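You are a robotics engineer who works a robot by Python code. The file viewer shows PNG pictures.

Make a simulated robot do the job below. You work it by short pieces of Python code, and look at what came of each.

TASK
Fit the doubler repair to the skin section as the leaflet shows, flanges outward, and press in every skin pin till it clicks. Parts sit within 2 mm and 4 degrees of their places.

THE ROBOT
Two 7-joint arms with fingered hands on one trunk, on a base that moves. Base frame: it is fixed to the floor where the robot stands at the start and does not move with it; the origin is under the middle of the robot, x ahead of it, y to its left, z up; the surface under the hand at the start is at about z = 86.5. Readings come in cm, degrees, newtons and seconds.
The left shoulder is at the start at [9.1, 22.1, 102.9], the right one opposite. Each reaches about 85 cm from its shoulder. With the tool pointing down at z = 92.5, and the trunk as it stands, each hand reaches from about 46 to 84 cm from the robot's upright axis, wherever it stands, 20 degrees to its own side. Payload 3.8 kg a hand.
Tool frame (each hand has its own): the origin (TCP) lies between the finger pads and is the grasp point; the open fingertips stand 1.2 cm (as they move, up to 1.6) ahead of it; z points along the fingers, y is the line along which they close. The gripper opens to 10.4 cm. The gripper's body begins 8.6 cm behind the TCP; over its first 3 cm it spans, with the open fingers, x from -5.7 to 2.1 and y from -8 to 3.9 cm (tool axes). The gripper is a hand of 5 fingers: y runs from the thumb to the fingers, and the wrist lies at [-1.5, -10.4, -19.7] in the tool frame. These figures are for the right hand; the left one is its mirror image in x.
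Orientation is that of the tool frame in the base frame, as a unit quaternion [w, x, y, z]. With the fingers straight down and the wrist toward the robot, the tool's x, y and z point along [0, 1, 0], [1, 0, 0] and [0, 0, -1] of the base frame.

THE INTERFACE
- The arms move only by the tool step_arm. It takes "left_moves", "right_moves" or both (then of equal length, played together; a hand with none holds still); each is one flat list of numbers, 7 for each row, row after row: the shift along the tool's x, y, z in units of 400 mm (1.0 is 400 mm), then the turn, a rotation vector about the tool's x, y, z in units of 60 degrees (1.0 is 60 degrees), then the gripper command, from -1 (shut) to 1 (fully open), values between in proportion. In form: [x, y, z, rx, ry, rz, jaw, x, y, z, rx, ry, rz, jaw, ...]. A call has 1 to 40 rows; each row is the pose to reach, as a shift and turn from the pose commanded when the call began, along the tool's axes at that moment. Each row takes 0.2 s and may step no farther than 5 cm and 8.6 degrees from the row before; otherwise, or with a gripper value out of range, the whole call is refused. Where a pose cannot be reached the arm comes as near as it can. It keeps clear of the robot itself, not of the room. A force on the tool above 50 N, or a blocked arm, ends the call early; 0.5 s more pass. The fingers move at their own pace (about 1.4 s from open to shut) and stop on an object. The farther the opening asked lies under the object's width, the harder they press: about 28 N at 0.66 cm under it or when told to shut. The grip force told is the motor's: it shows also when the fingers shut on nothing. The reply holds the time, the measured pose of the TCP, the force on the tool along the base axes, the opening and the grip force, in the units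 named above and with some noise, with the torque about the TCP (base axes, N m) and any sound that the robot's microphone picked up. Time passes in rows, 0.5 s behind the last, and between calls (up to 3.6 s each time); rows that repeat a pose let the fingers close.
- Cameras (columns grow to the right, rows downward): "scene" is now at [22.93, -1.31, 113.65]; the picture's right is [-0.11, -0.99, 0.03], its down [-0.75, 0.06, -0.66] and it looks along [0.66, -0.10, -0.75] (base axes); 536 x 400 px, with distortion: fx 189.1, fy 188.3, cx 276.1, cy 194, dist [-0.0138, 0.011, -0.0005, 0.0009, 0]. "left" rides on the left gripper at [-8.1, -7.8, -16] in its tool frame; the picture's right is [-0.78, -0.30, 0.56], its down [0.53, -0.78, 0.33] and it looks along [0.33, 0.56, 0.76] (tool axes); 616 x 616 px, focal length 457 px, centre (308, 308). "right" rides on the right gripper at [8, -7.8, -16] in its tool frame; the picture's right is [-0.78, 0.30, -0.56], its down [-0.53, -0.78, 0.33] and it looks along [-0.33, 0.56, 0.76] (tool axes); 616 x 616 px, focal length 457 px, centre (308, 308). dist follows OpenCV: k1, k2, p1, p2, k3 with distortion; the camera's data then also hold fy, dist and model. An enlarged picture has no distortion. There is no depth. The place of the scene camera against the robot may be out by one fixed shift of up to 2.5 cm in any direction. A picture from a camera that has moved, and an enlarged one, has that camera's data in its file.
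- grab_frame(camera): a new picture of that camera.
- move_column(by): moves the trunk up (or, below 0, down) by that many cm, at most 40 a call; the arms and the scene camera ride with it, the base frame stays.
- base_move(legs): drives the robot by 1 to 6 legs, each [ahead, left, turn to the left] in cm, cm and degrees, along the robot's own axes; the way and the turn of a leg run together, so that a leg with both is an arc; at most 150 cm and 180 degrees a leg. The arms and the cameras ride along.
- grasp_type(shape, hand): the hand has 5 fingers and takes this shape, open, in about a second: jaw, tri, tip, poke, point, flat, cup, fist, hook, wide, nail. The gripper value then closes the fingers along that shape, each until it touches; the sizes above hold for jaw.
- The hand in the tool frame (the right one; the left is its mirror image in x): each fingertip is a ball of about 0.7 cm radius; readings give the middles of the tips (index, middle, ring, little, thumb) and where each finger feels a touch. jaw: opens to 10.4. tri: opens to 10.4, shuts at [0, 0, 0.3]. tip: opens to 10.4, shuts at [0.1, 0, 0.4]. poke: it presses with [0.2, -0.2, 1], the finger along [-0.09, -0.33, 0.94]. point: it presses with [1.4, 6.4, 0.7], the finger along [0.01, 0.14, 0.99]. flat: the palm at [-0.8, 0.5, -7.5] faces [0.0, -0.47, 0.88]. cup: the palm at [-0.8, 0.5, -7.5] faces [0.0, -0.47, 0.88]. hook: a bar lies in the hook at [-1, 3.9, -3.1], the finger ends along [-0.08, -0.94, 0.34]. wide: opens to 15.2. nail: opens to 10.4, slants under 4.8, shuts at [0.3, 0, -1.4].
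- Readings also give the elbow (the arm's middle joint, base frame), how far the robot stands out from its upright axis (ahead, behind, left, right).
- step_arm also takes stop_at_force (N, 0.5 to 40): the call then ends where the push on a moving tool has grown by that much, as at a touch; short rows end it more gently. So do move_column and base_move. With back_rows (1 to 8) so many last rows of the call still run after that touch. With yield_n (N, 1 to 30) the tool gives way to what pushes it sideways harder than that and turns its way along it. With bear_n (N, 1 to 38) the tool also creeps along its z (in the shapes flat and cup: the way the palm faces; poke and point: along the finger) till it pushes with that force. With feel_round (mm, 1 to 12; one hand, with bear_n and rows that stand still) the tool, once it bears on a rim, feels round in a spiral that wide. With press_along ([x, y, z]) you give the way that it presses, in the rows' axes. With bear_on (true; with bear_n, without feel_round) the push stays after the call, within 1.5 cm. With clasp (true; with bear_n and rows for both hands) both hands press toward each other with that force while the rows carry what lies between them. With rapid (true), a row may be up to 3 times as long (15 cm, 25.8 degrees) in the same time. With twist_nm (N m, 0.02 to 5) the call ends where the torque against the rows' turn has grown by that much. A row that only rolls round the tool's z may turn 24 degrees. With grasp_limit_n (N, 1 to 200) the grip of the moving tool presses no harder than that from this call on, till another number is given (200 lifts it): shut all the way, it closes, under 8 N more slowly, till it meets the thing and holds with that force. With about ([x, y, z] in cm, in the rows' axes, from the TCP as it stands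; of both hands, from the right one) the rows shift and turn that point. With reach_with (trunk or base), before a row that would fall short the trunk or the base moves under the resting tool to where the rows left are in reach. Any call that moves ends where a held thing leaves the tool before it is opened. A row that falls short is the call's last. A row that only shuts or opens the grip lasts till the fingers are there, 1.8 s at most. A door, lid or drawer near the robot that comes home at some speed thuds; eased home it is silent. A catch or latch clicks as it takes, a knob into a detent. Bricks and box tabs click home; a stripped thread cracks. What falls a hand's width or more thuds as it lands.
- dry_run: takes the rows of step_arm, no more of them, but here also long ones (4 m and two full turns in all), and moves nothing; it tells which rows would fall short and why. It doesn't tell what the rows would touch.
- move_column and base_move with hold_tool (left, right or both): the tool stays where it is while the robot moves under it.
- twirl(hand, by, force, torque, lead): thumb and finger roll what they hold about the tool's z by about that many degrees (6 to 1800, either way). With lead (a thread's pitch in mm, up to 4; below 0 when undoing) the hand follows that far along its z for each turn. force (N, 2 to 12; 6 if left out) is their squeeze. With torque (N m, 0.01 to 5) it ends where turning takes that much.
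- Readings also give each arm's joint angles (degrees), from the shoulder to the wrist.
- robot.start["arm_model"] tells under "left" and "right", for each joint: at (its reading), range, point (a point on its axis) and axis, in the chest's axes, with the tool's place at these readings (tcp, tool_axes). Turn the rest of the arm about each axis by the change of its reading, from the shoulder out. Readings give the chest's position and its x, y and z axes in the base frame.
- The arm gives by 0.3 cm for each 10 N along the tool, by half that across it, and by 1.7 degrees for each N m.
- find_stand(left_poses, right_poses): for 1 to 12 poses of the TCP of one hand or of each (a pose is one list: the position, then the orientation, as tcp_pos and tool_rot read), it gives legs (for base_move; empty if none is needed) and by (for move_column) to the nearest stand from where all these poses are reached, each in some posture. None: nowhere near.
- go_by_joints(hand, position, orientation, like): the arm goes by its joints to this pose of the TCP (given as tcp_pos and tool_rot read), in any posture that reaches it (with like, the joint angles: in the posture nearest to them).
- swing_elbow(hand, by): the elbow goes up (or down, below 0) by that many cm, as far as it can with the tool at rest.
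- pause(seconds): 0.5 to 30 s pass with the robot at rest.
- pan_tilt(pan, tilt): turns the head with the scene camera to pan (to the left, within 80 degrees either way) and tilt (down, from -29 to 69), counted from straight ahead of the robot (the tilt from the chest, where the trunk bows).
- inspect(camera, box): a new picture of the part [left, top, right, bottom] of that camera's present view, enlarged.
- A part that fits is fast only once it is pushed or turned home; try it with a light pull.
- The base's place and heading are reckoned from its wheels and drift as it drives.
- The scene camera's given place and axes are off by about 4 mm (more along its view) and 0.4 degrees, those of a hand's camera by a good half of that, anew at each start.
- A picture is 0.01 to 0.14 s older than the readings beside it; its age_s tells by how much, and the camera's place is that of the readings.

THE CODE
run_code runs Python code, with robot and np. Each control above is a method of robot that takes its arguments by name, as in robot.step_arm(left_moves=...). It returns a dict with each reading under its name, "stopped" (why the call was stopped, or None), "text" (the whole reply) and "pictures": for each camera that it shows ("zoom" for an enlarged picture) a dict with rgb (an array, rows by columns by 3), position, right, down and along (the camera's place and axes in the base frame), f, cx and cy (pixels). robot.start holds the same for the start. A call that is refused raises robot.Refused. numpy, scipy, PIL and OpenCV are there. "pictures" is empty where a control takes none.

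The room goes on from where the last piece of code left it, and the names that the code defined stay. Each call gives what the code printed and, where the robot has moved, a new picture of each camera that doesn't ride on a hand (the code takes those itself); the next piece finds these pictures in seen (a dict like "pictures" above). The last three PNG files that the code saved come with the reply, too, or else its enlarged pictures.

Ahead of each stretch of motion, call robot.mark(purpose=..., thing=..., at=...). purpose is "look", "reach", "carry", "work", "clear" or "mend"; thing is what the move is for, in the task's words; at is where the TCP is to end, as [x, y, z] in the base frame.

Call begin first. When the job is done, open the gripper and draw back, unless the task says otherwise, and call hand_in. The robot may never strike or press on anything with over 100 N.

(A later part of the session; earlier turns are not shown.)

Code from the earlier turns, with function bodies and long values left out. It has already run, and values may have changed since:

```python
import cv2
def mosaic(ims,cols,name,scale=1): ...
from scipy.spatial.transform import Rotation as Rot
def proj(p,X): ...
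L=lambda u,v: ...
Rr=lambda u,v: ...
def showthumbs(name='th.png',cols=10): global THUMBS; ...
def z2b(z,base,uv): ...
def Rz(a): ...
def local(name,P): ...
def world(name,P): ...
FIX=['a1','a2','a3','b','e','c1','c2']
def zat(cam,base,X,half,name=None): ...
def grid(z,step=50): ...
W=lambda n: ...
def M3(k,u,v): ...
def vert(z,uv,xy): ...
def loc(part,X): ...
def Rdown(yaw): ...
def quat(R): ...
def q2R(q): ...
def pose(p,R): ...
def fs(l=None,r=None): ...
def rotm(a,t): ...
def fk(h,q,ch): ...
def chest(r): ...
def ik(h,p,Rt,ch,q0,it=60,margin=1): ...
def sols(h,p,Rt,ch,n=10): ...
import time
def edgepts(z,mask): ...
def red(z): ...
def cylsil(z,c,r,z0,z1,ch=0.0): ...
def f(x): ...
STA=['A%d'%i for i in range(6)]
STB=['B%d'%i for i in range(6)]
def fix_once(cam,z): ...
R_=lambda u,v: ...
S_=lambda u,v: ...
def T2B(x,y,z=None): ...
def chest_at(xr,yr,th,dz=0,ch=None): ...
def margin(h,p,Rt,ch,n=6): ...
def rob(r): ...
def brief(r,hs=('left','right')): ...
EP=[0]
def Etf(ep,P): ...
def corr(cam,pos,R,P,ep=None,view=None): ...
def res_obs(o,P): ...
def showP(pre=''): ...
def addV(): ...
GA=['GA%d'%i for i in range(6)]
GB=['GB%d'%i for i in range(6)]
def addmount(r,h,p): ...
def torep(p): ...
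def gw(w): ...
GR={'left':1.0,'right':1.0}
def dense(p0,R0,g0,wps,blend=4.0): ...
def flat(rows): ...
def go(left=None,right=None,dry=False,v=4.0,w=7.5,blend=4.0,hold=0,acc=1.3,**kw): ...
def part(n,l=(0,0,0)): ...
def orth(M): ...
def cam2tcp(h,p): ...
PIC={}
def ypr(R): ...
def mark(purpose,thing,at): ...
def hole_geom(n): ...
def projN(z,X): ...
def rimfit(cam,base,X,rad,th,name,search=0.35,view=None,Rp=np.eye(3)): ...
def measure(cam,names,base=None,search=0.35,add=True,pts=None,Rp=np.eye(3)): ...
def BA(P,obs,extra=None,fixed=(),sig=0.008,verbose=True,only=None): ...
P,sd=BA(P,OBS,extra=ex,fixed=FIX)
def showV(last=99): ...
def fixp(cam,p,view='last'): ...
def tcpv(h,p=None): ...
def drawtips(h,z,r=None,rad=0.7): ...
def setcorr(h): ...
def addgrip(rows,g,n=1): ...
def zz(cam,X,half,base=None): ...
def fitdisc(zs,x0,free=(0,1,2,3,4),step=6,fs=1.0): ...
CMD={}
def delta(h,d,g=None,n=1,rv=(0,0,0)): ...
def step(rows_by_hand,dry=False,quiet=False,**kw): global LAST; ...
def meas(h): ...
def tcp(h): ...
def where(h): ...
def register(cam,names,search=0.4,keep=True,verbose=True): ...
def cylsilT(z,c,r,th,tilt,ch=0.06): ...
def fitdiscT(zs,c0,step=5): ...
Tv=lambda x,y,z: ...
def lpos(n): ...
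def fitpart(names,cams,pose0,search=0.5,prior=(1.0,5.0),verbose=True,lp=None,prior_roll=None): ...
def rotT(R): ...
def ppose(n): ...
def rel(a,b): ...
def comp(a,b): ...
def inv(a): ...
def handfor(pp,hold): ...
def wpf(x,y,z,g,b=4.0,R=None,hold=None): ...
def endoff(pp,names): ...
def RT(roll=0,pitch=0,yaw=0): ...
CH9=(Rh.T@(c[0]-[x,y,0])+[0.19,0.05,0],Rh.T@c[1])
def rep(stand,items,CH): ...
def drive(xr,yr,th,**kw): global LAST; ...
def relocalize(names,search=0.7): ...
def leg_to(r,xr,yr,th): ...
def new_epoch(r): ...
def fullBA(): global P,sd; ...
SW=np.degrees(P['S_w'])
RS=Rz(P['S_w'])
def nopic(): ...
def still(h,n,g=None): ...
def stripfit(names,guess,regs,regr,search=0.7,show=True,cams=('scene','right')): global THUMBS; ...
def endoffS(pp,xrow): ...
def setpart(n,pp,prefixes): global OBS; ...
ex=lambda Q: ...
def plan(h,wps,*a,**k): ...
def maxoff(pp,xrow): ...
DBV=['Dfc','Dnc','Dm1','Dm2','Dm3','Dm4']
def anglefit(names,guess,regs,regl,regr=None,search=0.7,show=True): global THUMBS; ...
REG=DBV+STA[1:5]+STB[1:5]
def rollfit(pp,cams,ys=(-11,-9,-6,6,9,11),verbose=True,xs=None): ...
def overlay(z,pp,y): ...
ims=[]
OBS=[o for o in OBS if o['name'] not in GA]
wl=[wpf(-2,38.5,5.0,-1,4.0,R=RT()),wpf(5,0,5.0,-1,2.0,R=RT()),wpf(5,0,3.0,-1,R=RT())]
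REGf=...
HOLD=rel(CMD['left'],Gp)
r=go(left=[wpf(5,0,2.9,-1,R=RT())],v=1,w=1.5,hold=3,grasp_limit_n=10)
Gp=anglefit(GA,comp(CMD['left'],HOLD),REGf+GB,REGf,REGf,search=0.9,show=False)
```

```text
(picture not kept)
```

```python
HOLD=rel(CMD['left'],Gp)
r=go(left=[wpf(5,0,2.5,-1,R=RT())],v=0.5,w=1.2,hold=1,quiet=True)
Gp=anglefit(GA,comp(CMD['left'],HOLD),REGf+GB,REGf,REGf,search=0.6,show=False); endoffS(Gp,5)
if maxoff(Gp,5)<0.18:
    HOLD=rel(CMD['left'],Gp)
    r=go(left=[wpf(5,0,2.3,-1,0,R=RT()),wpf(5,0,0.95,-1,R=RT())],v=0.25,w=1,hold=1,stop_at_force=5)
    Gp=anglefit(GA[1:5],comp(CMD['left'],HOLD),REGf+GB,REGf,REGf,search=0.6,show=False); endoffS(Gp,5)
mosaic([zz('scene',T2B(5,y,1.3),12)['rgb'] for y in (12.5,-12.5)],3,'m1.png',0.9)
```

```text
part n {'scene': ['GA0', 'GA1', 'GA2', 'GA3', 'GA4', 'GA5'], 'left': [], 'right': ['GA0', 'GA1', 'GA2', 'GA3', 'GA4']} rms 0.0039 sd [0.   0.   0.   0.02 0.01 0.02] 
   at T [5.03 0.02 2.5 ] rot(T) [-0.62  0.    0.22]
  end [-0.02  0.02  2.37]  end [0.08 0.02 2.64]
t 127.3 stopped: None | robot [-12.23, -18.57, 8.4] chest [-10.59, -18.4, 113.96] 8.9
  left [48.74, -21.66, 92.53] [0.023, 0.63, 0.776, 0.01] F [0.2, 1.9, -0.5] T [0.01, 0.01, 0.04] w 0.0 gf 10.0 
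    q [86.2, -0.3, -76.4, 71.6, 36.3, -84.9, 72.1] elb [18.8, 5.1, 107.74] 
    tips [[-0.9, 0.37, 0.36], [0.87, 0.52, 0.45], [2.5, -0.44, -6.58], [3.73, -0.42, -7.05], [0.05, -0.91, 0.24]]
  > left_touch: [[-0.8, -0.16, 0.35], [0.96, 0.05, 0.26], -, -, [0.03, -0.33, 0.3]]
  > left joints allow a turn about the tool's z of: [100.0, -40.0]
part n {'scene': ['GA1', 'GA2', 'GA3', 'GA4'], 'left': ['GA2', 'GA3', 'GA4'], 'right': ['GA1', 'GA2', 'GA3', 'GA4']} rms 0.0145 sd [0.   0.   0.   0.03 0.01 0.03] 
   at T [ 4.97 -0.01  1.06] rot(T) [ 0.24  0.   -0.05]
  end [-0.02 -0.01  1.11]  end [-0.04 -0.01  1.01]
at 127 s; pictures: scene, m1.png
```

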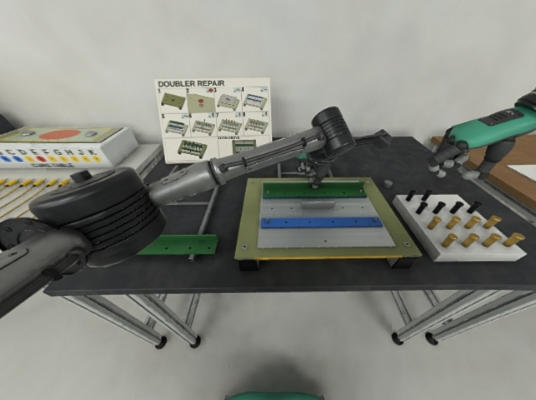

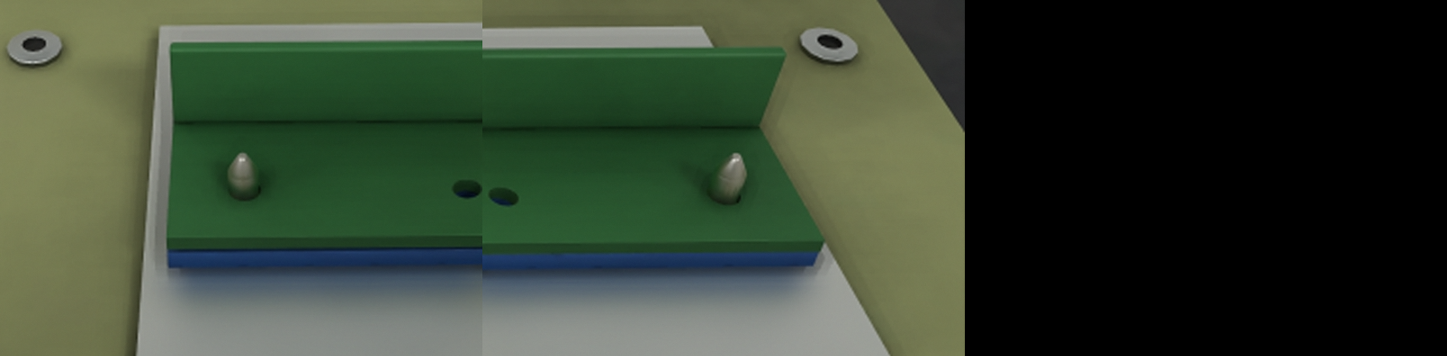

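```python
r=step({'left':addgrip(delta('left',[0,0,-0.15],n=1),gw(2.4),1)},quiet=True); print(r['stopped'],r['left_contact_force'])
p,R=CMD['left']
RGB=Rdown(np.degrees(P['GB_w'])-180)
tl=part('GB',(2.25,-0.1,4.6))
wl=[(p+[0,0,5],Rdown(SW-3),gw(2.6),3),(T2B(0,22,7),Rdown(SW-90),gw(2.8),8),(tl+[0,0,4],RGB,gw(2.8),2.5),(tl,RGB,gw(2.8))]
print(len(plan('left',wl,w=8)))
r=go(left=wl,dry=True,w=8); nopic()
```

```text
None [-0.6, -0.5, -0.4]
28
dry: every row is in reach
left
at 129 s; pictures: scene, none.png
```

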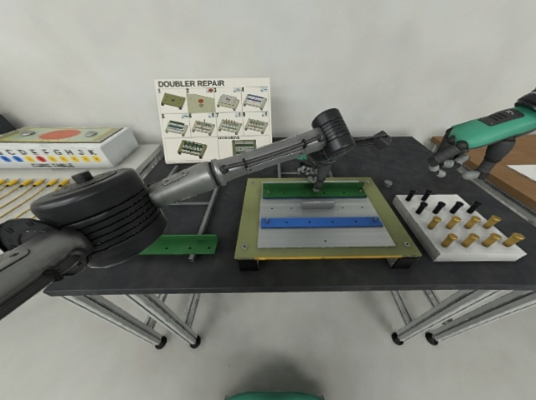

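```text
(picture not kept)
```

```python
mark('reach','near green angle',part('GB',(2.25,0,1.55)))
r=go(left=wl,w=8,hold=1)
register('scene',REGf+GB); register('right',REGf); THUMBS=[]
Gp,_=fitpart(GA[1:5],['scene','right'],(T2B(5,0,1.0),RS),search=0.3,prior=(0.3,5),prior_roll=0.01); endoffS(Gp,5); setpart('GA',Gp,GA)
register('left',GB); THUMBS=[]; pv,Rv=tcpv('left'); print('tcp in GB',loc('GB',pv),ypr(Rv))
mosaic([drawtips('left',zat('left',PIC['left'],pv,250)),drawtips('left',zz('scene',pv,36))],3,'m1.png',1.1)
```

```text
t 134.8 stopped: None | robot [-12.23, -18.57, 8.4] chest [-10.67, -18.44, 113.78] 9.0
  left [28.64, 14.24, 91.18] [0.001, 0.761, -0.648, 0.003] F [0.3, -0.4, 0.4] T [-0.02, 0.0, 0.0] w 2.72 gf 0.0 
    q [106.7, 47.7, -104.6, 84.0, 118.7, -111.2, -141.4] elb [9.03, 26.43, 115.36] 
    tips [[-0.96, 2.14, 0.35], [0.9, 2.03, 0.42], [2.52, -0.66, -5.66], [3.6, -0.76, -6.24], [0.01, -2.27, 0.3]]
  > left joints allow a turn about the tool's z of: [40.0, -290.0]
scene view 92 n 15 rms 0.0039 V [-0.02  0.02  0.01  0.01 -0.01 -0.02]
right view 93 n 10 rms 0.002 V [-0.04 -0.01 -0.05  0.07  0.01 -0.04]
part n {'scene': ['GA1', 'GA2', 'GA3', 'GA4'], 'right': ['GA1', 'GA2', 'GA3', 'GA4']} rms 0.0015 sd [0.   0.   0.   0.03 0.01 0.03] 
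   at T [ 4.98 -0.02  1.  ] rot(T) [-0.   -0.   -0.04]
  end [-0.01 -0.02  0.99]  end [-0.03 -0.02  1.  ]
left view 94 n 0 rms None V [0. 0. 0. 0. 0. 0.]
tcp in GB [ 2.06 -0.12  4.48] (-179.76, array([ 0.13, -0.39]))
at 135 s; pictures: scene
```

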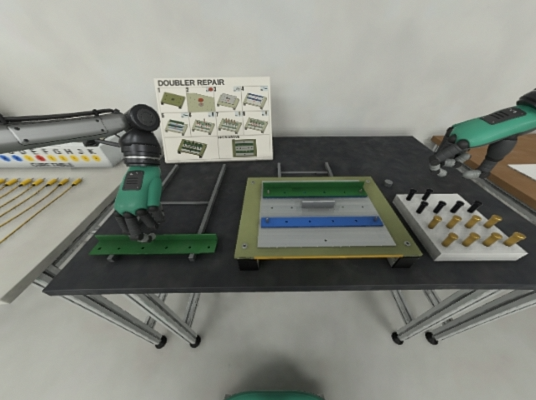

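```python
THUMBS=[]
ob=measure('left',GB,PIC['left'],search=0.7,add=False); print([(o['name'],o['shift'],o['q']) for o in ob]); showthumbs(name='th2.png')
im=PIC['left']['rgb'].copy(); q=fixp('left',PIC['left'])
for n in GB:
    u,v=proj(q,W(n)); cv2.circle(im,(int(u),int(v)),2,(255,0,0),-1)
mosaic([im,drawtips('left',zz('scene',pv,36))],2,'m2.png',1.2)
```

```text
[('GB0', np.float64(0.48366213672356173), np.float64(5.28325443308947)), ('GB1', np.float64(0.4797490229276158), np.float64(5.583567832422435)), ('GB2', np.float64(0.47662045959022936), np.float64(4.625537314123235)), ('GB3', np.float64(0.4703627589424998), np.float64(4.718121219640097))]
at 135 s; pictures: th2.png, m2.png
```

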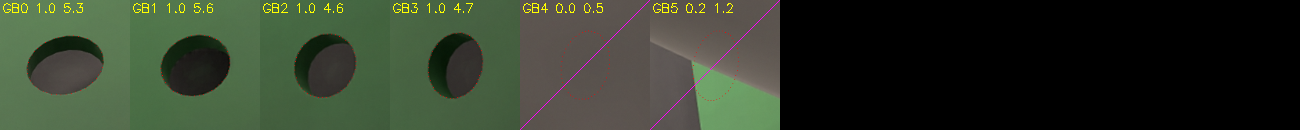

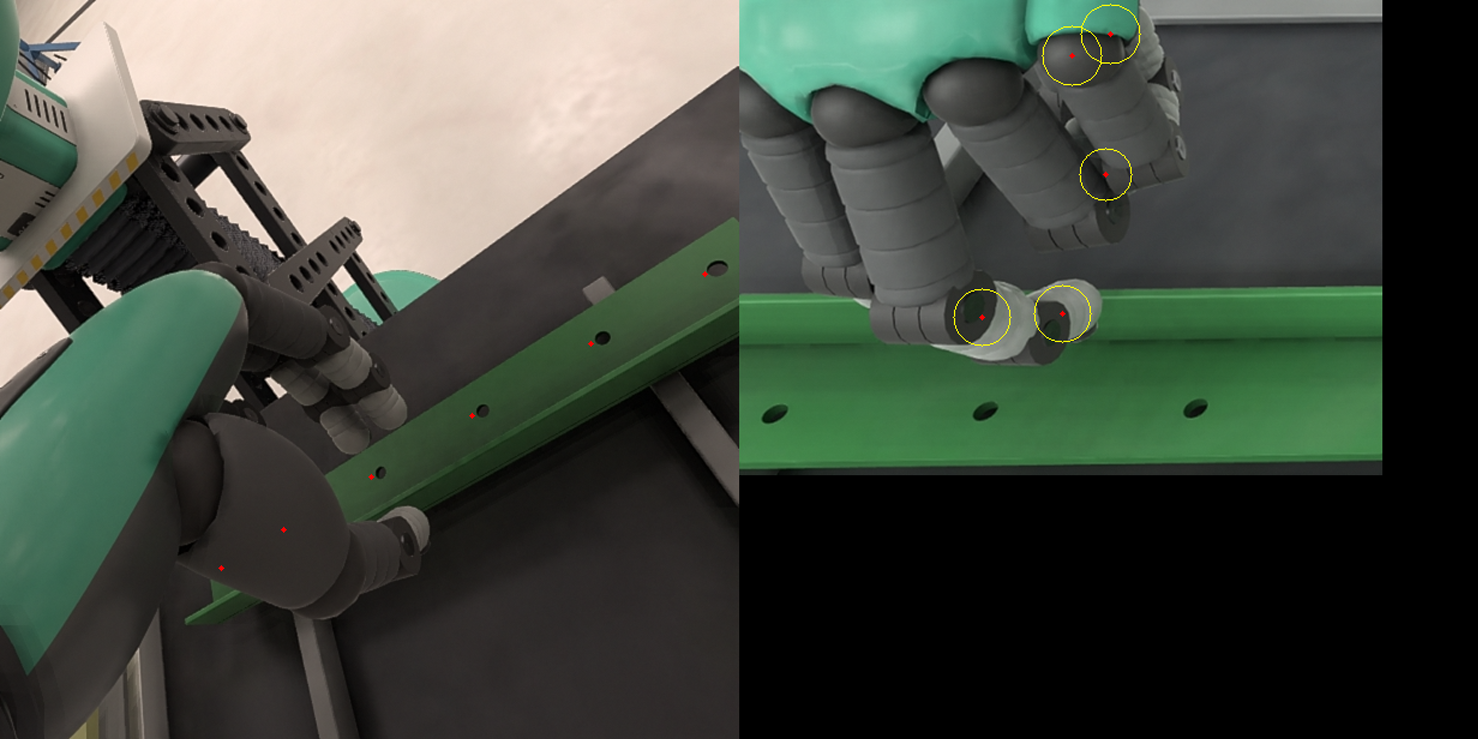

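```python
register('left',GB,search=0.7); THUMBS=[]
OBS=[o for o in OBS if not(o['name'] in STA[1:5] and o['view']>=80)]
keep={o['view'] for o in OBS if o['cam']!='scene'}|{0,4,5,12,32,36,74,92}
OBS=[o for o in OBS if o['view'] in keep]
t0=time.time(); old=T2B(0,0,0)
P,sd=BA(P,OBS,extra=ex,fixed=FIX+['tz','GA_x','GA_y','GA_z','GA_w']); print('; '.join(f"{k} {P[k]:.2f}±{sd[k]:.2f}" for k in P if k.startswith(('left','right','sc','E%d'%EP[0],'S_'))))
dS=T2B(0,0,0)-old; print(time.time()-t0,dS); SW=np.degrees(P['S_w']); RS=Rz(P['S_w'])
X=T2B(4.98,-0.02,1.0); P.update(GA_x=X[0],GA_y=X[1],GA_z=X[2],GA_w=P['S_w']-np.radians(0.04))
for n in ('D','A','B','GB'): print(n,loc('S',part(n)))
pv,Rv=tcpv('left'); print('tcp in GB',loc('GB',pv),ypr(Rv)); nopic()
```

```text
left view 96 n 4 rms 0.0026 V [ 0.09 -0.4   0.14 -0.04 -0.08  0.02]
rms 0.002 []
S_x 41.35±0.05; S_y -22.26±0.05; S_z 89.91±0.16; S_w 0.15±0.00; scene0 0.84±0.07; scene1 -1.15±0.11; scene2 -1.36±0.30; scene3 0.08±0.02; scene4 0.00±0.04; scene5 0.19±0.04; left0 0.16±0.10; left1 0.04±0.08; left2 0.14±0.12; left3 0.13±0.10; left4 -0.00±0.08; left5 0.08±0.08; right0 0.03±0.09; right1 0.19±0.06; right2 -0.40±0.12; right3 -0.14±0.04; right4 0.03±0.04; right5 0.12±0.05; sch0 -0.11±0.12; sch1 0.20±0.20; sch2 -0.01±0.17; E3x 0.08±0.05; E3y 0.28±0.05; E3w -0.16±0.04
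18.980844497680664 [-0.    0.01 -0.04]
D [-0.01 -0.02  0.29]
A [ 5.02 -0.02  0.69]
B [-4.98 -0.    0.69]
GB [-9.  38.5 -3.3]
tcp in GB [ 2.08 -0.51  4.61] (-179.82, array([ 0.12, -0.49]))
at 135 s; pictures: none.png
```

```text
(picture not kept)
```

```python
CMD['left']=(pv,Rv)
RGB=Rdown(np.degrees(P['GB_w'])-180)
rows=plan('left',[(part('GB',(2.25,-0.05,1.55)),RGB,gw(2.4))],v=1.5); rows=addgrip(rows,-1,2)
r=step({'left':rows},grasp_limit_n=11)
HOLD=rel(CMD['left'],ppose('GB'))
mark('carry','near green angle',T2B(-7.3,0,2.6))
p,R=CMD['left']; r=go(left=[(p+[0,0,2.0],R,-1)],v=1.5,hold=2)
REGn=DBV+GA[1:5]+STB[1:5]
register('scene',REGn); THUMBS=[]
Gp,ob=fitpart(GB,['scene'],comp(CMD['left'],HOLD),search=0.9,prior=(0.3,5),prior_roll=0.01); showthumbs()
rollfit(Gp,['scene'])
mosaic([zz('left',CMD['left'][0],200)['rgb'],overlay(zz('scene',CMD['left'][0]+Tv(0,-6,0),60),Gp,-14)],2,'m1.png',1.2)
```

```text
t 137.6 stopped: None | robot [-12.23, -18.57, 8.4] chest [-10.74, -18.34, 114.16] 8.8
  left [28.76, 14.7, 88.14] [0.0, 0.758, -0.652, -0.002] F [0.3, -0.1, 0.0] T [-0.04, -0.03, -0.02] w 0.21 gf 11.2 
    q [103.3, 46.5, -106.1, 82.0, 116.2, -108.4, -143.8] elb [9.35, 26.13, 114.78] 
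    tips [[-0.76, 0.62, 0.35], [0.92, 0.61, 0.36], [2.5, -0.75, -5.97], [3.54, -0.81, -6.58], [0.02, -0.76, 0.2]]
  > left_mean force: [0.2, -0.01, 0.0]
  > left_touch: [[-0.79, 0.09, 0.32], [0.88, 0.09, 0.38], -, -, [-0.01, -0.16, 0.21]]
  > right_mean force: [0.19, 0.05, -0.14]
  > left joints allow a turn about the tool's z of: [40.0, -290.0]
t 138.7 stopped: None | robot [-12.23, -18.57, 8.4] chest [-10.73, -18.34, 114.16] 8.8
  left [28.81, 14.7, 90.2] [-0.001, 0.759, -0.651, -0.001] F [-0.4, 0.2, -1.2] T [-0.03, -0.02, -0.01] w 0.08 gf 11.3 
    q [104.8, 47.0, -104.8, 82.4, 117.0, -110.7, -142.9] elb [9.17, 26.61, 115.41] 
    tips [[-0.92, 0.78, 0.33], [0.8, 0.44, 0.34], [2.5, -0.52, -6.49], [3.59, -0.55, -7.03], [-0.08, -0.89, 0.18]]
  > left_mean force: [0.02, 0.18, -1.6]
  > left_touch: [[-0.92, 0.24, 0.21], [0.69, -0.04, 0.32], -, -, [-0.01, -0.21, 0.35]]
  > right_mean force: [0.01, 0.59, -0.1]
  > left joints allow a turn about the tool's z of: [40.0, -300.0]
scene view 97 n 13 rms 0.0024 V [-0.    0.    0.01  0.01  0.01  0.02]
part n {'scene': ['GB0', 'GB1', 'GB2', 'GB3']} rms 0.0033 sd [0.07 0.11 0.12 0.2  0.01 0.16] 
   at T [-8.51 38.35 -1.55] rot(T) [-0.16  0.01  5.54]
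roll [-10.] res [ 0.04 -0.01  0.   -0.02  0.03 -0.02  0.04 -0.01  0.02 -0.01  0.01 -0.01]
at 139 s; pictures: scene, th.png, m1.png
```

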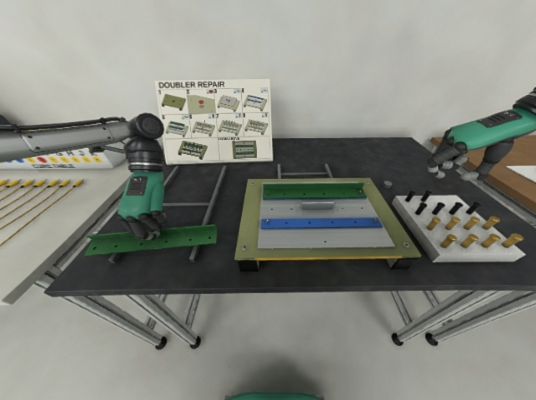

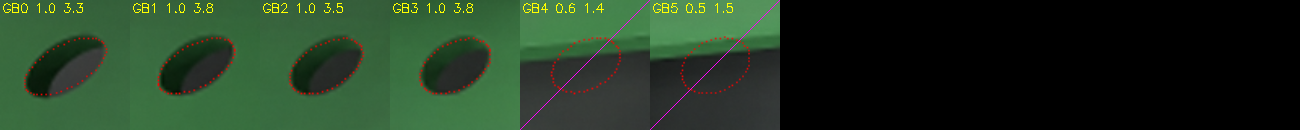

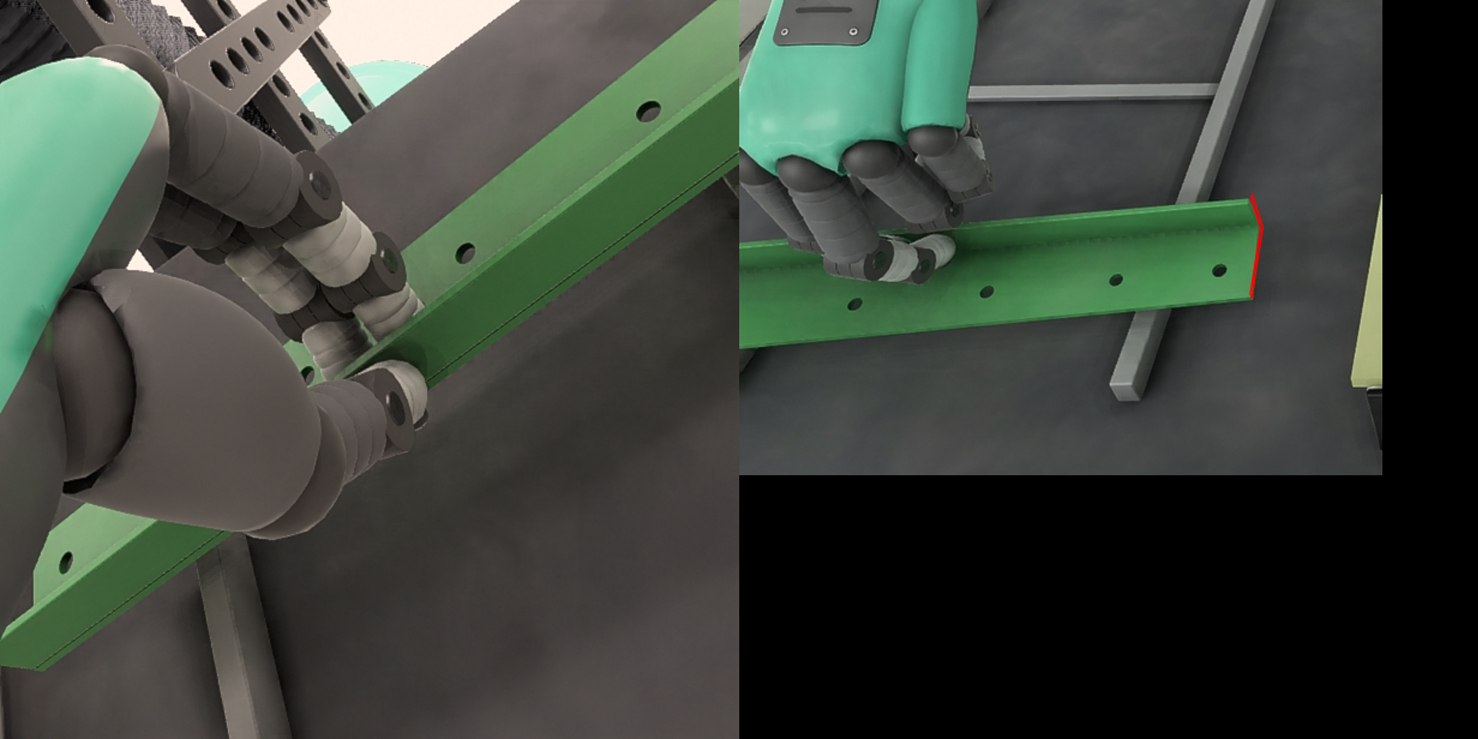

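```python
for it in range(2):
    Gp=rollfit(Gp,['scene'],verbose=True); Gp,ob=fitpart(GB,['scene'],Gp,search=0.5,prior=(0.1,5),prior_roll=0.01); THUMBS=[]
OBS=[o for o in OBS if o['name'] not in GB]
HOLD=rel(CMD['left'],Gp); print(HOLD[0])
wl=[wpf(-8,37,5.0,-1,4.0,R=RT(0,-5,10)),wpf(-5,21,6.0,-1,8.0,R=RT(0,0,90)),wpf(-5,0,5.5,-1,2.0,R=RT(0,0,179.9)),wpf(-5,0,3.3,-1,R=RT(0,0,180))]
print(len(plan('left',wl,v=3,w=6.5,acc=0.8)))
r=go(left=wl,dry=True,v=3,w=6.5,acc=0.8); nopic()
```

```text
roll [-10.13] res [ 0.04 -0.01  0.   -0.02  0.03 -0.02  0.04 -0.01  0.02 -0.01  0.01 -0.01]
part n {'scene': ['GB0', 'GB1', 'GB2', 'GB3', 'GB4', 'GB5']} rms 0.0014 sd [0.02 0.03 0.03 0.08 0.01 0.04] 
   at T [-8.48 38.38 -1.59] rot(T) [ -0.12 -10.13   5.57]
roll [-0.02] res [ 0.04 -0.01  0.01 -0.03  0.03 -0.02  0.05 -0.01  0.03 -0.01  0.01 -0.01]
part n {'scene': ['GB0', 'GB1', 'GB2', 'GB3', 'GB4', 'GB5']} rms 0.0018 sd [0.02 0.03 0.03 0.08 0.01 0.04] 
   at T [-8.47 38.39 -1.6 ] rot(T) [ -0.1  -10.14   5.59]
[0.07 1.72 1.85]
34
dry: every row is in reach
left
at 139 s; pictures: scene, none.png
```

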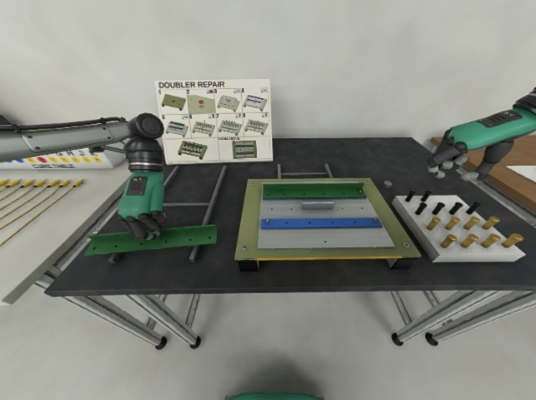

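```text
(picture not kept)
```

```python
mark('carry','near green angle',wl[-1][0])
r=go(left=wl,v=3,w=6.5,acc=0.8,hold=2)
REGn=DBV+GA[1:5]
def anglefit2(names,guess,search=0.7,show=False):
    global THUMBS
    register('scene',REGn,verbose=False); register('left',REGn,search=0.5,verbose=False); register('right',REGn,search=0.5,verbose=False); THUMBS=[]
    a,ob=fitpart(names,['right'],guess,search=search,prior=(0.3,5),prior_roll=0.01,verbose=False)
    a,ob=fitpart(names,['right','left'],a,search=0.5,prior=(0.3,5),prior_roll=0.01,verbose=False); THUMBS=[]
    a,ob=fitpart(names,['scene','right','left'],a,search=0.35,prior=(0.3,5),prior_roll=0.01)
    if show: showthumbs(cols=12)
    THUMBS=[]; return a
Gp=anglefit2(GB,comp(CMD['left'],HOLD),search=1.0,show=True); endoffS(Gp,-5)
def overlay(z,pp,y):
    im=z['rgb'].copy(); pts=[(-1.4,0),(-1.4,-0.3),(2.4,-0.3),(2.4,1.9),(2.1,1.9),(2.1,0)]
    uv=projN(z,[pp[0]+pp[1]@[a,y,b] for a,b in pts])
    cv2.polylines(im,[(uv*16-8).astype(np.int32)],True,(255,0,0),1,cv2.LINE_AA,4); return im
mosaic([PIC['left']['rgb'],zz('scene',T2B(-3,0,3),80)['rgb'],overlay(zat('right',PIC['right'],Gp[0]+Gp[1]@[0.5,14,0.8],60),Gp,14)],3,'m1.png',0.9)
```

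```text
t 146.0 stopped: None | robot [-12.23, -18.57, 8.4] chest [-10.71, -18.49, 113.96] 8.9
  left [34.43, -23.41, 94.46] [0.054, 0.686, 0.722, 0.071] F [0.0, -0.4, -1.0] T [-0.01, 0.02, 0.01] w 0.15 gf 10.9 
    q [129.6, 1.7, -114.7, 109.5, 63.8, -70.4, 111.2] elb [15.76, 5.97, 127.7] 
    tips [[-0.81, 0.63, 0.34], [0.8, 0.44, 0.34], [2.5, -0.52, -6.49], [3.59, -0.55, -7.03], [0.04, -0.8, 0.28]]
  > left_mean force: [0.1, 0.22, -1.56]
  > left_touch: [[-0.94, 0.23, 0.14], [0.84, -0.01, 0.33], -, -, [0.1, -0.15, 0.32]]
  > right_mean force: [0.15, -0.47, -0.31]
  > left joints allow a turn about the tool's z of: [60.0, -100.0]
part n {'scene': ['GB3', 'GB4', 'GB5'], 'right': ['GB0', 'GB1', 'GB2', 'GB4'], 'left': ['GB0', 'GB1', 'GB2', 'GB5']} rms 0.0034 sd [0.   0.   0.   0.02 0.01 0.02] 
   at T [-4.7   0.27  3.03] rot(T) [ -2.51  -0.02 178.95]
  end [0.07 0.28 2.49]  end [0.53 0.26 3.58]
at 146 s; pictures: scene, th.png, m1.png
```

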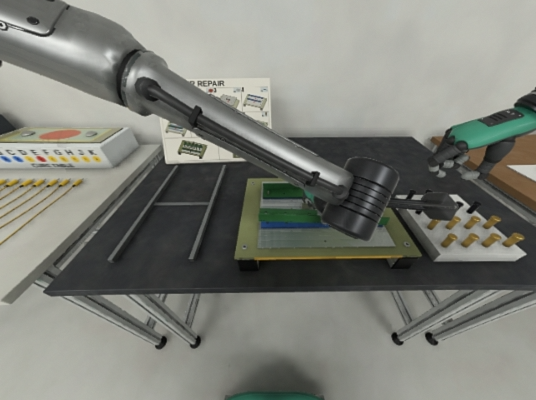

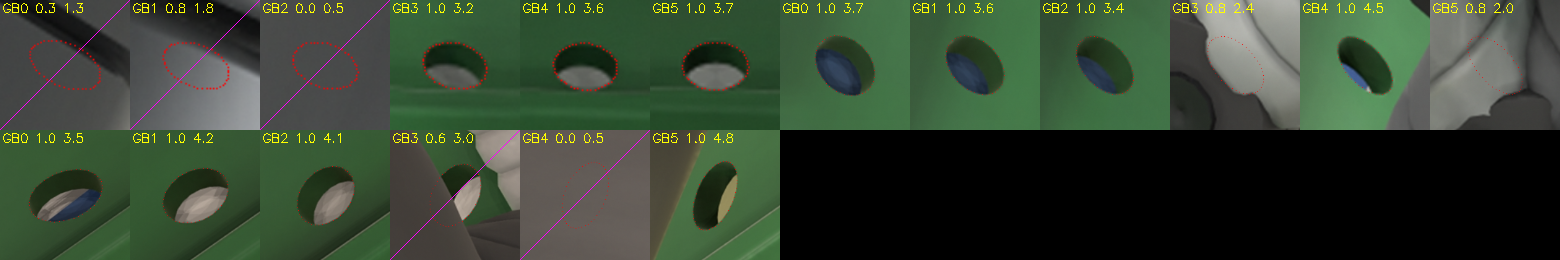

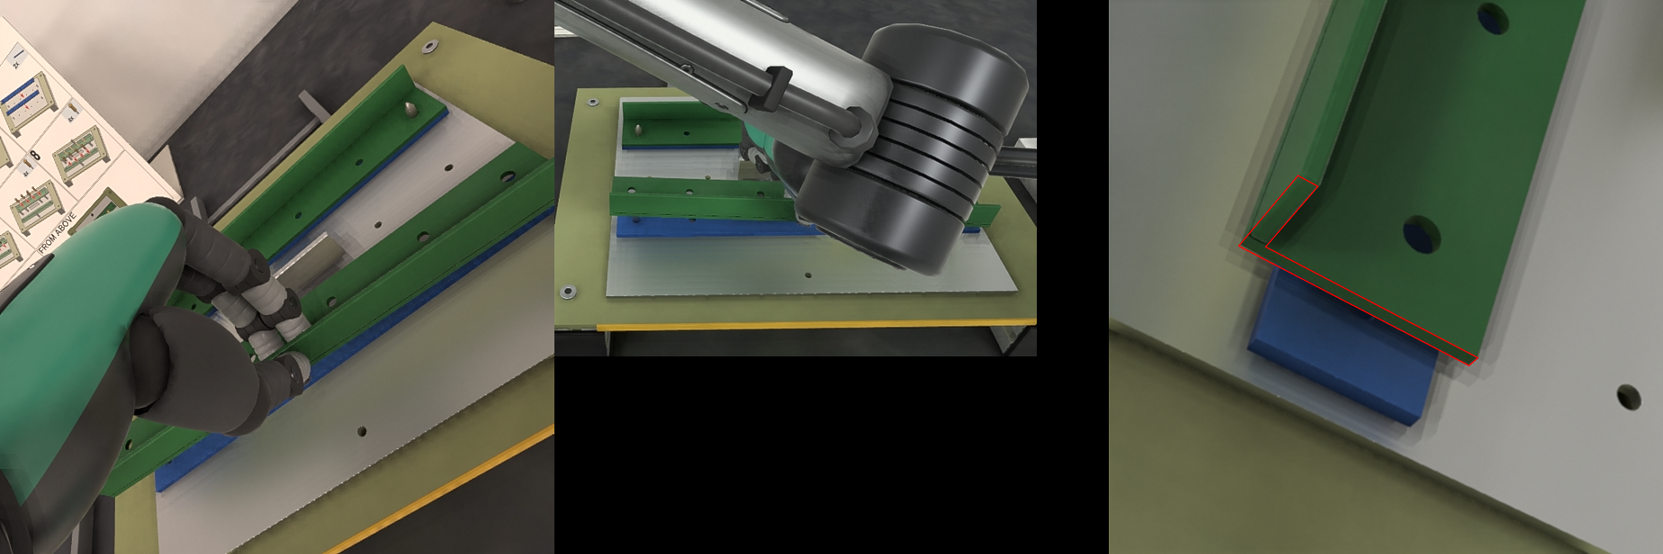

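```python
R180=RT(0,0,180)
for it in range(3):
    HOLD=rel(CMD['left'],Gp)
    r=go(left=[wpf(-5,0,2.6 if it==0 else 2.5,-1,R=R180)],v=0.5,w=1.2,hold=1,quiet=True)
    Gp=anglefit2(GB,comp(CMD['left'],HOLD),search=0.6); endoffS(Gp,-5)
    if maxoff(Gp,-5)<0.17: break
if maxoff(Gp,-5)<0.17:
    HOLD=rel(CMD['left'],Gp)
    r=go(left=[wpf(-5,0,2.35,-1,0,R=R180),wpf(-5,0,0.85,-1,R=R180)],v=0.25,w=1,hold=1,stop_at_force=5)
    Gp=anglefit2(GB[1:5],comp(CMD['left'],HOLD),search=0.6); endoffS(Gp,-5)
mosaic([zz('scene',T2B(-5,12.5,1.3),14)['rgb'],zz('right',T2B(-5,-12.5,1.3),50)['rgb']],3,'m3.png',0.9)
```

```text
part n {'scene': ['GB3', 'GB4', 'GB5'], 'right': ['GB0', 'GB1', 'GB2'], 'left': ['GB0', 'GB1', 'GB2', 'GB5']} rms 0.0103 sd [0.   0.   0.   0.03 0.01 0.03] 
   at T [-5.02  0.12  2.59] rot(T) [ -0.19  -0.   179.98]
  end [-0.02  0.12  2.55]  end [-0.02  0.12  2.63]
t 149.1 stopped: None | robot [-12.23, -18.57, 8.4] chest [-10.77, -18.42, 114.27] 8.8
  left [34.01, -23.67, 92.44] [0.068, 0.676, 0.732, 0.058] F [-1.1, 1.2, 0.3] T [-0.01, 0.01, 0.03] w 0.1 gf 11.3 
    q [123.7, 2.2, -114.3, 109.9, 58.0, -72.8, 115.2] elb [17.38, 6.11, 124.91] 
    tips [[-0.92, 0.57, 0.26], [0.8, 0.44, 0.34], [2.5, -0.52, -6.49], [3.59, -0.55, -7.03], [0.04, -0.8, 0.28]]
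  > left_touch: [[-0.91, 0.08, 0.3], [0.77, -0.03, 0.29], -, -, [0.07, -0.23, 0.26]]
  > left joints allow a turn about the tool's z of: [60.0, -90.0]
part n {'scene': ['GB3', 'GB4'], 'right': ['GB1', 'GB2', 'GB4'], 'left': ['GB1', 'GB2']} rms 0.0124 sd [0.   0.   0.   0.03 0.01 0.03] 
   at T [-5.   -0.01  1.09] rot(T) [ -0.03   0.   179.98]
  end [-0.01 -0.01  1.08]  end [ 0.   -0.01  1.1 ]
at 149 s; pictures: scene, m3.png
```

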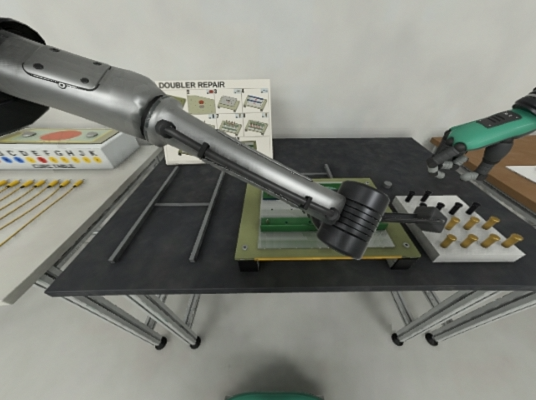

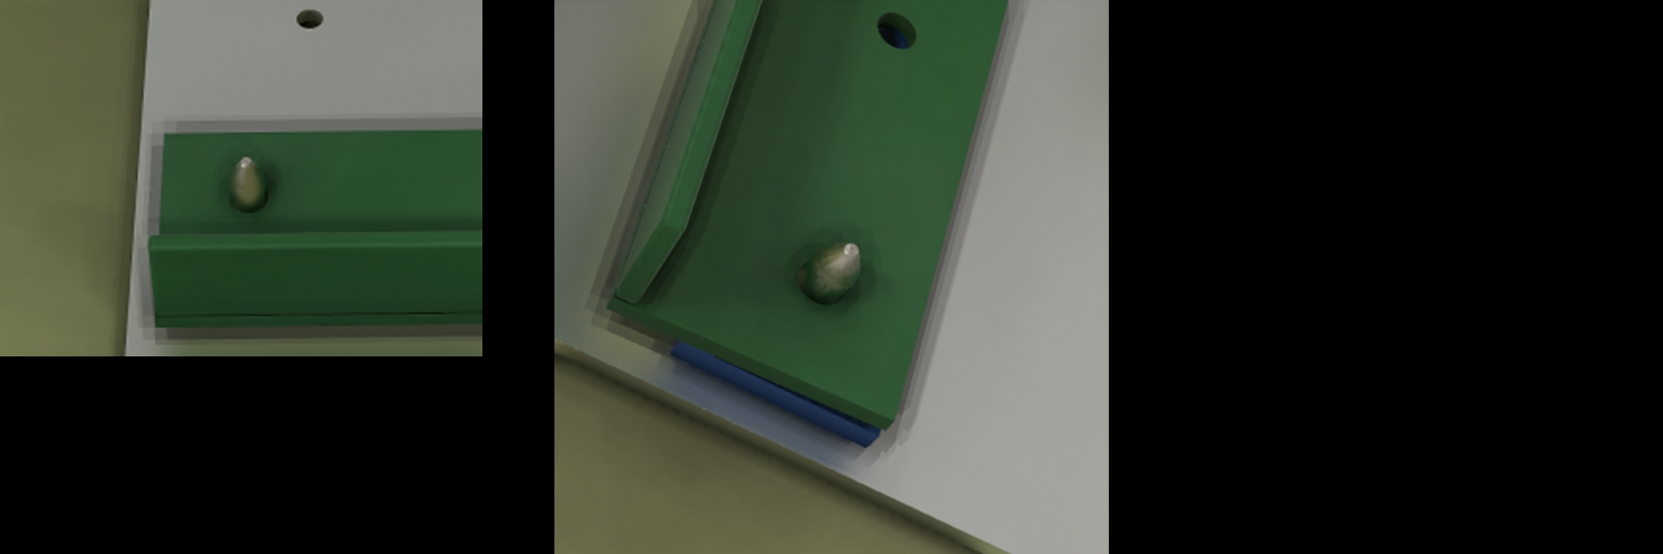

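```python
mark('clear','near green angle',T2B(-3,27,12))
p,R=CMD['left']
wl=[(p+[0,0,5.5],Rdown(SW-3),gw(2.6),3),(T2B(-3,26,12),Rdown(SW-75),gw(2.6))]
GR['left']=gw(2.2)
rows=np.vstack([np.r_[0,0,0,0,0,0,gw(2.2)],plan('left',wl)])
r=step({'left':rows},dry=True)
if r['text'].startswith('every row'):
    r=step({'left':rows})
    Gp=anglefit2(GB[1:5],(T2B(-5,0,1.0),R180),search=0.4); endoffS(Gp,-5); setpart('GB',Gp,GB)
    mosaic([PIC['left']['rgb'],zz('scene',T2B(0,0,1),80)['rgb']],2,'m3.png',1.2)
for st in [(-48,-4,8),(-47,-8,5),(-50,-2,12)]:
    rep(st,[('pin','right',(5,-31.5,1),60),('pin','right',(0,-40.5,1),60),('pin','right',(-5,-40.5,1),85),('pin','right',(-10,-27,1),85),('fc','right',(10,0,3),60),('m1','right',(0,11.5,3),60),('nc','right',(-10,0,3),60),('f1','right',(5,8.1,4),85),('n4','right',(-5,-8.1,8),85)],CH9)
```

```text
dry: every row is in reach
left 
t 153.9 stopped: None | robot [-12.23, -18.57, 8.4] chest [-10.61, -18.39, 114.12] 8.9
  left [34.45, 2.85, 101.89] [-0.003, 0.978, 0.207, 0.0] F [0.1, 0.6, 0.8] T [-0.03, 0.01, -0.02] w 2.49 gf 0.0 
    q [117.5, 58.9, -99.2, 103.3, 120.4, -63.1, -34.2] elb [3.46, 29.66, 118.57] 
    tips [[-0.93, 2.04, 0.4], [0.82, 2.01, 0.43], [2.51, -0.73, -5.54], [3.56, -0.86, -6.15], [0.0, -2.12, 0.23]]
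  > left joints allow a turn about the tool's z of: [140.0, -210.0]
part n {'scene': ['GB1', 'GB2', 'GB3', 'GB4'], 'right': ['GB1', 'GB2', 'GB3', 'GB4'], 'left': ['GB1', 'GB2', 'GB3', 'GB4']} rms 0.0018 sd [0.   0.   0.   0.02 0.01 0.02] 
   at T [-4.98 -0.01  1.  ] rot(T) [ -0.    -0.   179.99]
  end [ 0.02 -0.01  0.99]  end [ 0.02 -0.01  1.  ]
stand (-48, -4, 8)
   pin right 60 (25, [81, 83, -75, 101, 111, -58, -42], [20.0, -79.0, 112.0])
   pin right 60 (25, [88, 97, -84, 102, 121, -61, -57], [14.0, -81.0, 114.0])
   pin right 85 (25, [91, 98, -87, 101, 127, -76, -80], [13.0, -82.0, 114.0])
   pin right 85 (15, [89, 99, -86, 127, 119, -62, -58], [13.0, -82.0, 114.0])
   fc right 60 (25, [85, 36, -73, 89, 79, -62, -1], [34.0, -60.0, 108.0])
   m1 right 60 (25, [88, 23, -79, 99, 66, -64, 25], [35.0, -54.0, 109.0])
   nc right 60 (8, [83, 49, -76, 134, 64, -67, 33], [31.0, -67.0, 108.0])
   f1 right 85 (25, [88, 24, -74, 82, 92, -65, -23], [35.0, -54.0, 109.0])
   n4 right 85 (15, [85, 61, -67, 120, 102, -68, -20], [29.0, -71.0, 110.0])
stand (-47, -8, 5)
   pin right 60 (25, [80, 77, -73, 105, 105, -57, -33], [22.0, -82.0, 111.0])
   pin right 60 (25, [85, 93, -81, 107, 116, -58, -49], [15.0, -86.0, 113.0])
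   pin right 85 (25, [89, 94, -85, 107, 125, -72, -74], [14.0, -86.0, 113.0])
   pin right 85 (8, [86, 91, -83, 130, 114, -59, -49], [16.0, -85.0, 113.0])
   fc right 60 (25, [87, 25, -76, 84, 77, -61, 2], [35.0, -61.0, 109.0])
   m1 right 60 (25, [90, 12, -81, 91, 66, -63, 26], [35.0, -54.0, 109.0])
   nc right 60 (15, [85, 36, -79, 128, 61, -69, 37], [34.0, -66.0, 108.0])
   f1 right 85 (25, [89, 13, -76, 75, 91, -64, -22], [35.0, -54.0, 109.0])
   n4 right 85 (25, [87, 49, -70, 117, 97, -67, -14], [32.0, -72.0, 110.0])
stand (-50, -2, 12)
   pin right 60 (25, [83, 88, -78, 97, 115, -59, -48], [19.0, -76.0, 113.0])
   pin right 60 (25, [90, 101, -87, 96, 123, -64, -62], [13.0, -79.0, 114.0])
   pin right 85 (25, [93, 102, -89, 96, 128, -79, -84], [12.0, -79.0, 114.0])
   pin right 85 (15, [92, 105, -89, 124, 121, -64, -63], [11.0, -79.0, 114.0])
   fc right 60 (25, [84, 43, -71, 90, 82, -62, -4], [32.0, -59.0, 108.0])
   m1 right 60 (25, [86, 32, -77, 102, 67, -64, 22], [34.0, -54.0, 108.0])
   nc right 60 (8, [81, 59, -73, 135, 67, -64, 29], [29.0, -67.0, 109.0])
   f1 right 85 (25, [87, 31, -72, 84, 93, -66, -25], [34.0, -53.0, 109.0])
   n4 right 85 (15, [84, 69, -66, 120, 105, -67, -25], [26.0, -71.0, 111.0])
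at 154 s; pictures: scene, m3.png
```

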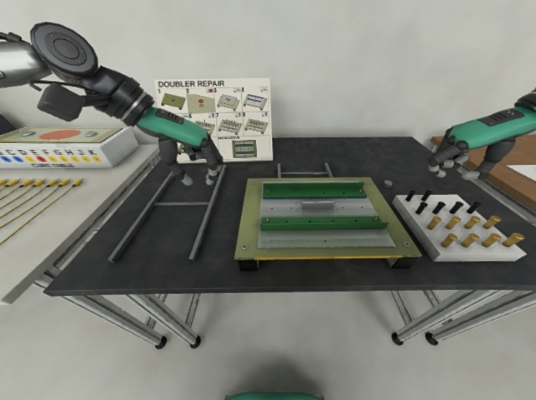

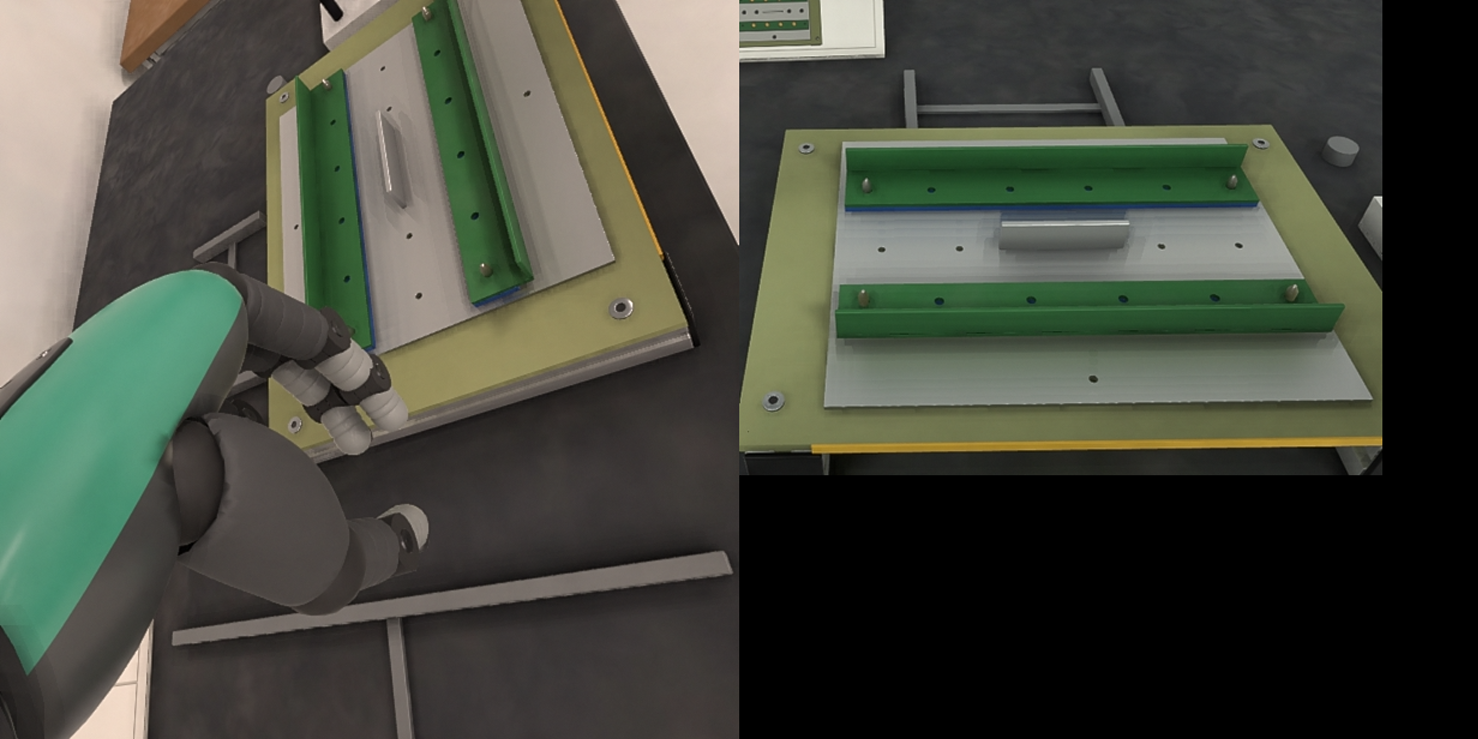

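```python
PINS=[(5,-27),(5,-31.5),(0,-27),(0,-31.5),(0,-36),(0,-40.5)]
mark('reach','black skin pin',T2B(0,-40.5,0.5))
r=drive(-50,-3,5,hold_tool='left')
r=robot.pan_tilt(pan=-18,tilt=32); LAST=r
r=robot.grasp_type(shape='tri',hand='right'); LAST=r; GR['right']=gw(6); brief(r)
REG=DBV+GA[1:5]+GB[1:5]
relocalize(REG); 
register('scene',REG); register('left',REG); register('right',REG,search=0.5); THUMBS=[]
for h in ('left','right'): CMD[h]=tcpv(h); where(h)
mosaic([PIC['left']['rgb'],PIC['right']['rgb'],zz('scene',T2B(-2,-34,0),62)['rgb']],3,'m1.png',0.9)
```

```text
t 157.7 stopped: None | robot [-7.39, -33.64, 13.5] chest [-6.35, -33.31, 114.24] 8.8
t 159.8 stopped: None | robot [-7.4, -33.64, 13.5] chest [-6.33, -33.27, 114.24] 8.8
  left [34.68, 2.37, 101.93] [-0.002, 0.979, 0.204, 0.0] F [-0.6, -0.4, -0.2] T [0.0, 0.02, 0.02] w 2.49 gf 0.1 
    q [114.9, 67.3, -96.9, 94.6, 126.1, -75.1, -54.5] elb [-0.48, 17.54, 117.09] 
    tips [[-0.93, 2.04, 0.4], [0.82, 2.01, 0.43], [2.51, -0.73, -5.54], [3.56, -0.86, -6.15], [0.0, -2.12, 0.23]]
  right [48.97, -57.7, 101.19] [0.0, -0.033, 0.999, 0.002] F [0.1, -0.6, 0.1] T [0.0, 0.01, 0.01] w 9.66 gf 0.1 
    q [-44.5, 110.5, 54.1, 80.8, 137.9, -80.6, -75.7] elb [19.71, -77.11, 119.73] 
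    tips [[0.68, 5.55, 0.4], [-0.87, 5.6, 0.4], [-2.6, -0.68, -5.43], [-3.56, -0.77, -6.21], [0.1, -5.91, 0.2]]
reloc n 13 rms 0.0031 [np.float64(0.1), np.float64(0.42), np.float64(-0.15)]
scene view 112 n 13 rms 0.0025 V [-0.01 -0.    0.    0.01  0.    0.  ]
left view 113 n 14 rms 0.003 V [ 0.28 -0.27 -0.12  0.03 -0.01  0.17]
right view 114 n 12 rms 0.0033 V [-0.02  0.08  0.03  0.02  0.02 -0.01]
left cmd T [-2.54 25.64 11.96] (-75.53, array([0.  , 0.31])) | meas-cmd [-0.16  0.23  0.08] (-75.39, array([-0.08,  0.26]))
right cmd T [  2.17 -35.91  11.16] (85.01, array([0.03, 0.21])) | meas-cmd [0.03 0.01 0.04] (85.0, array([0.01, 0.18]))
at 160 s; pictures: scene, m1.png
```

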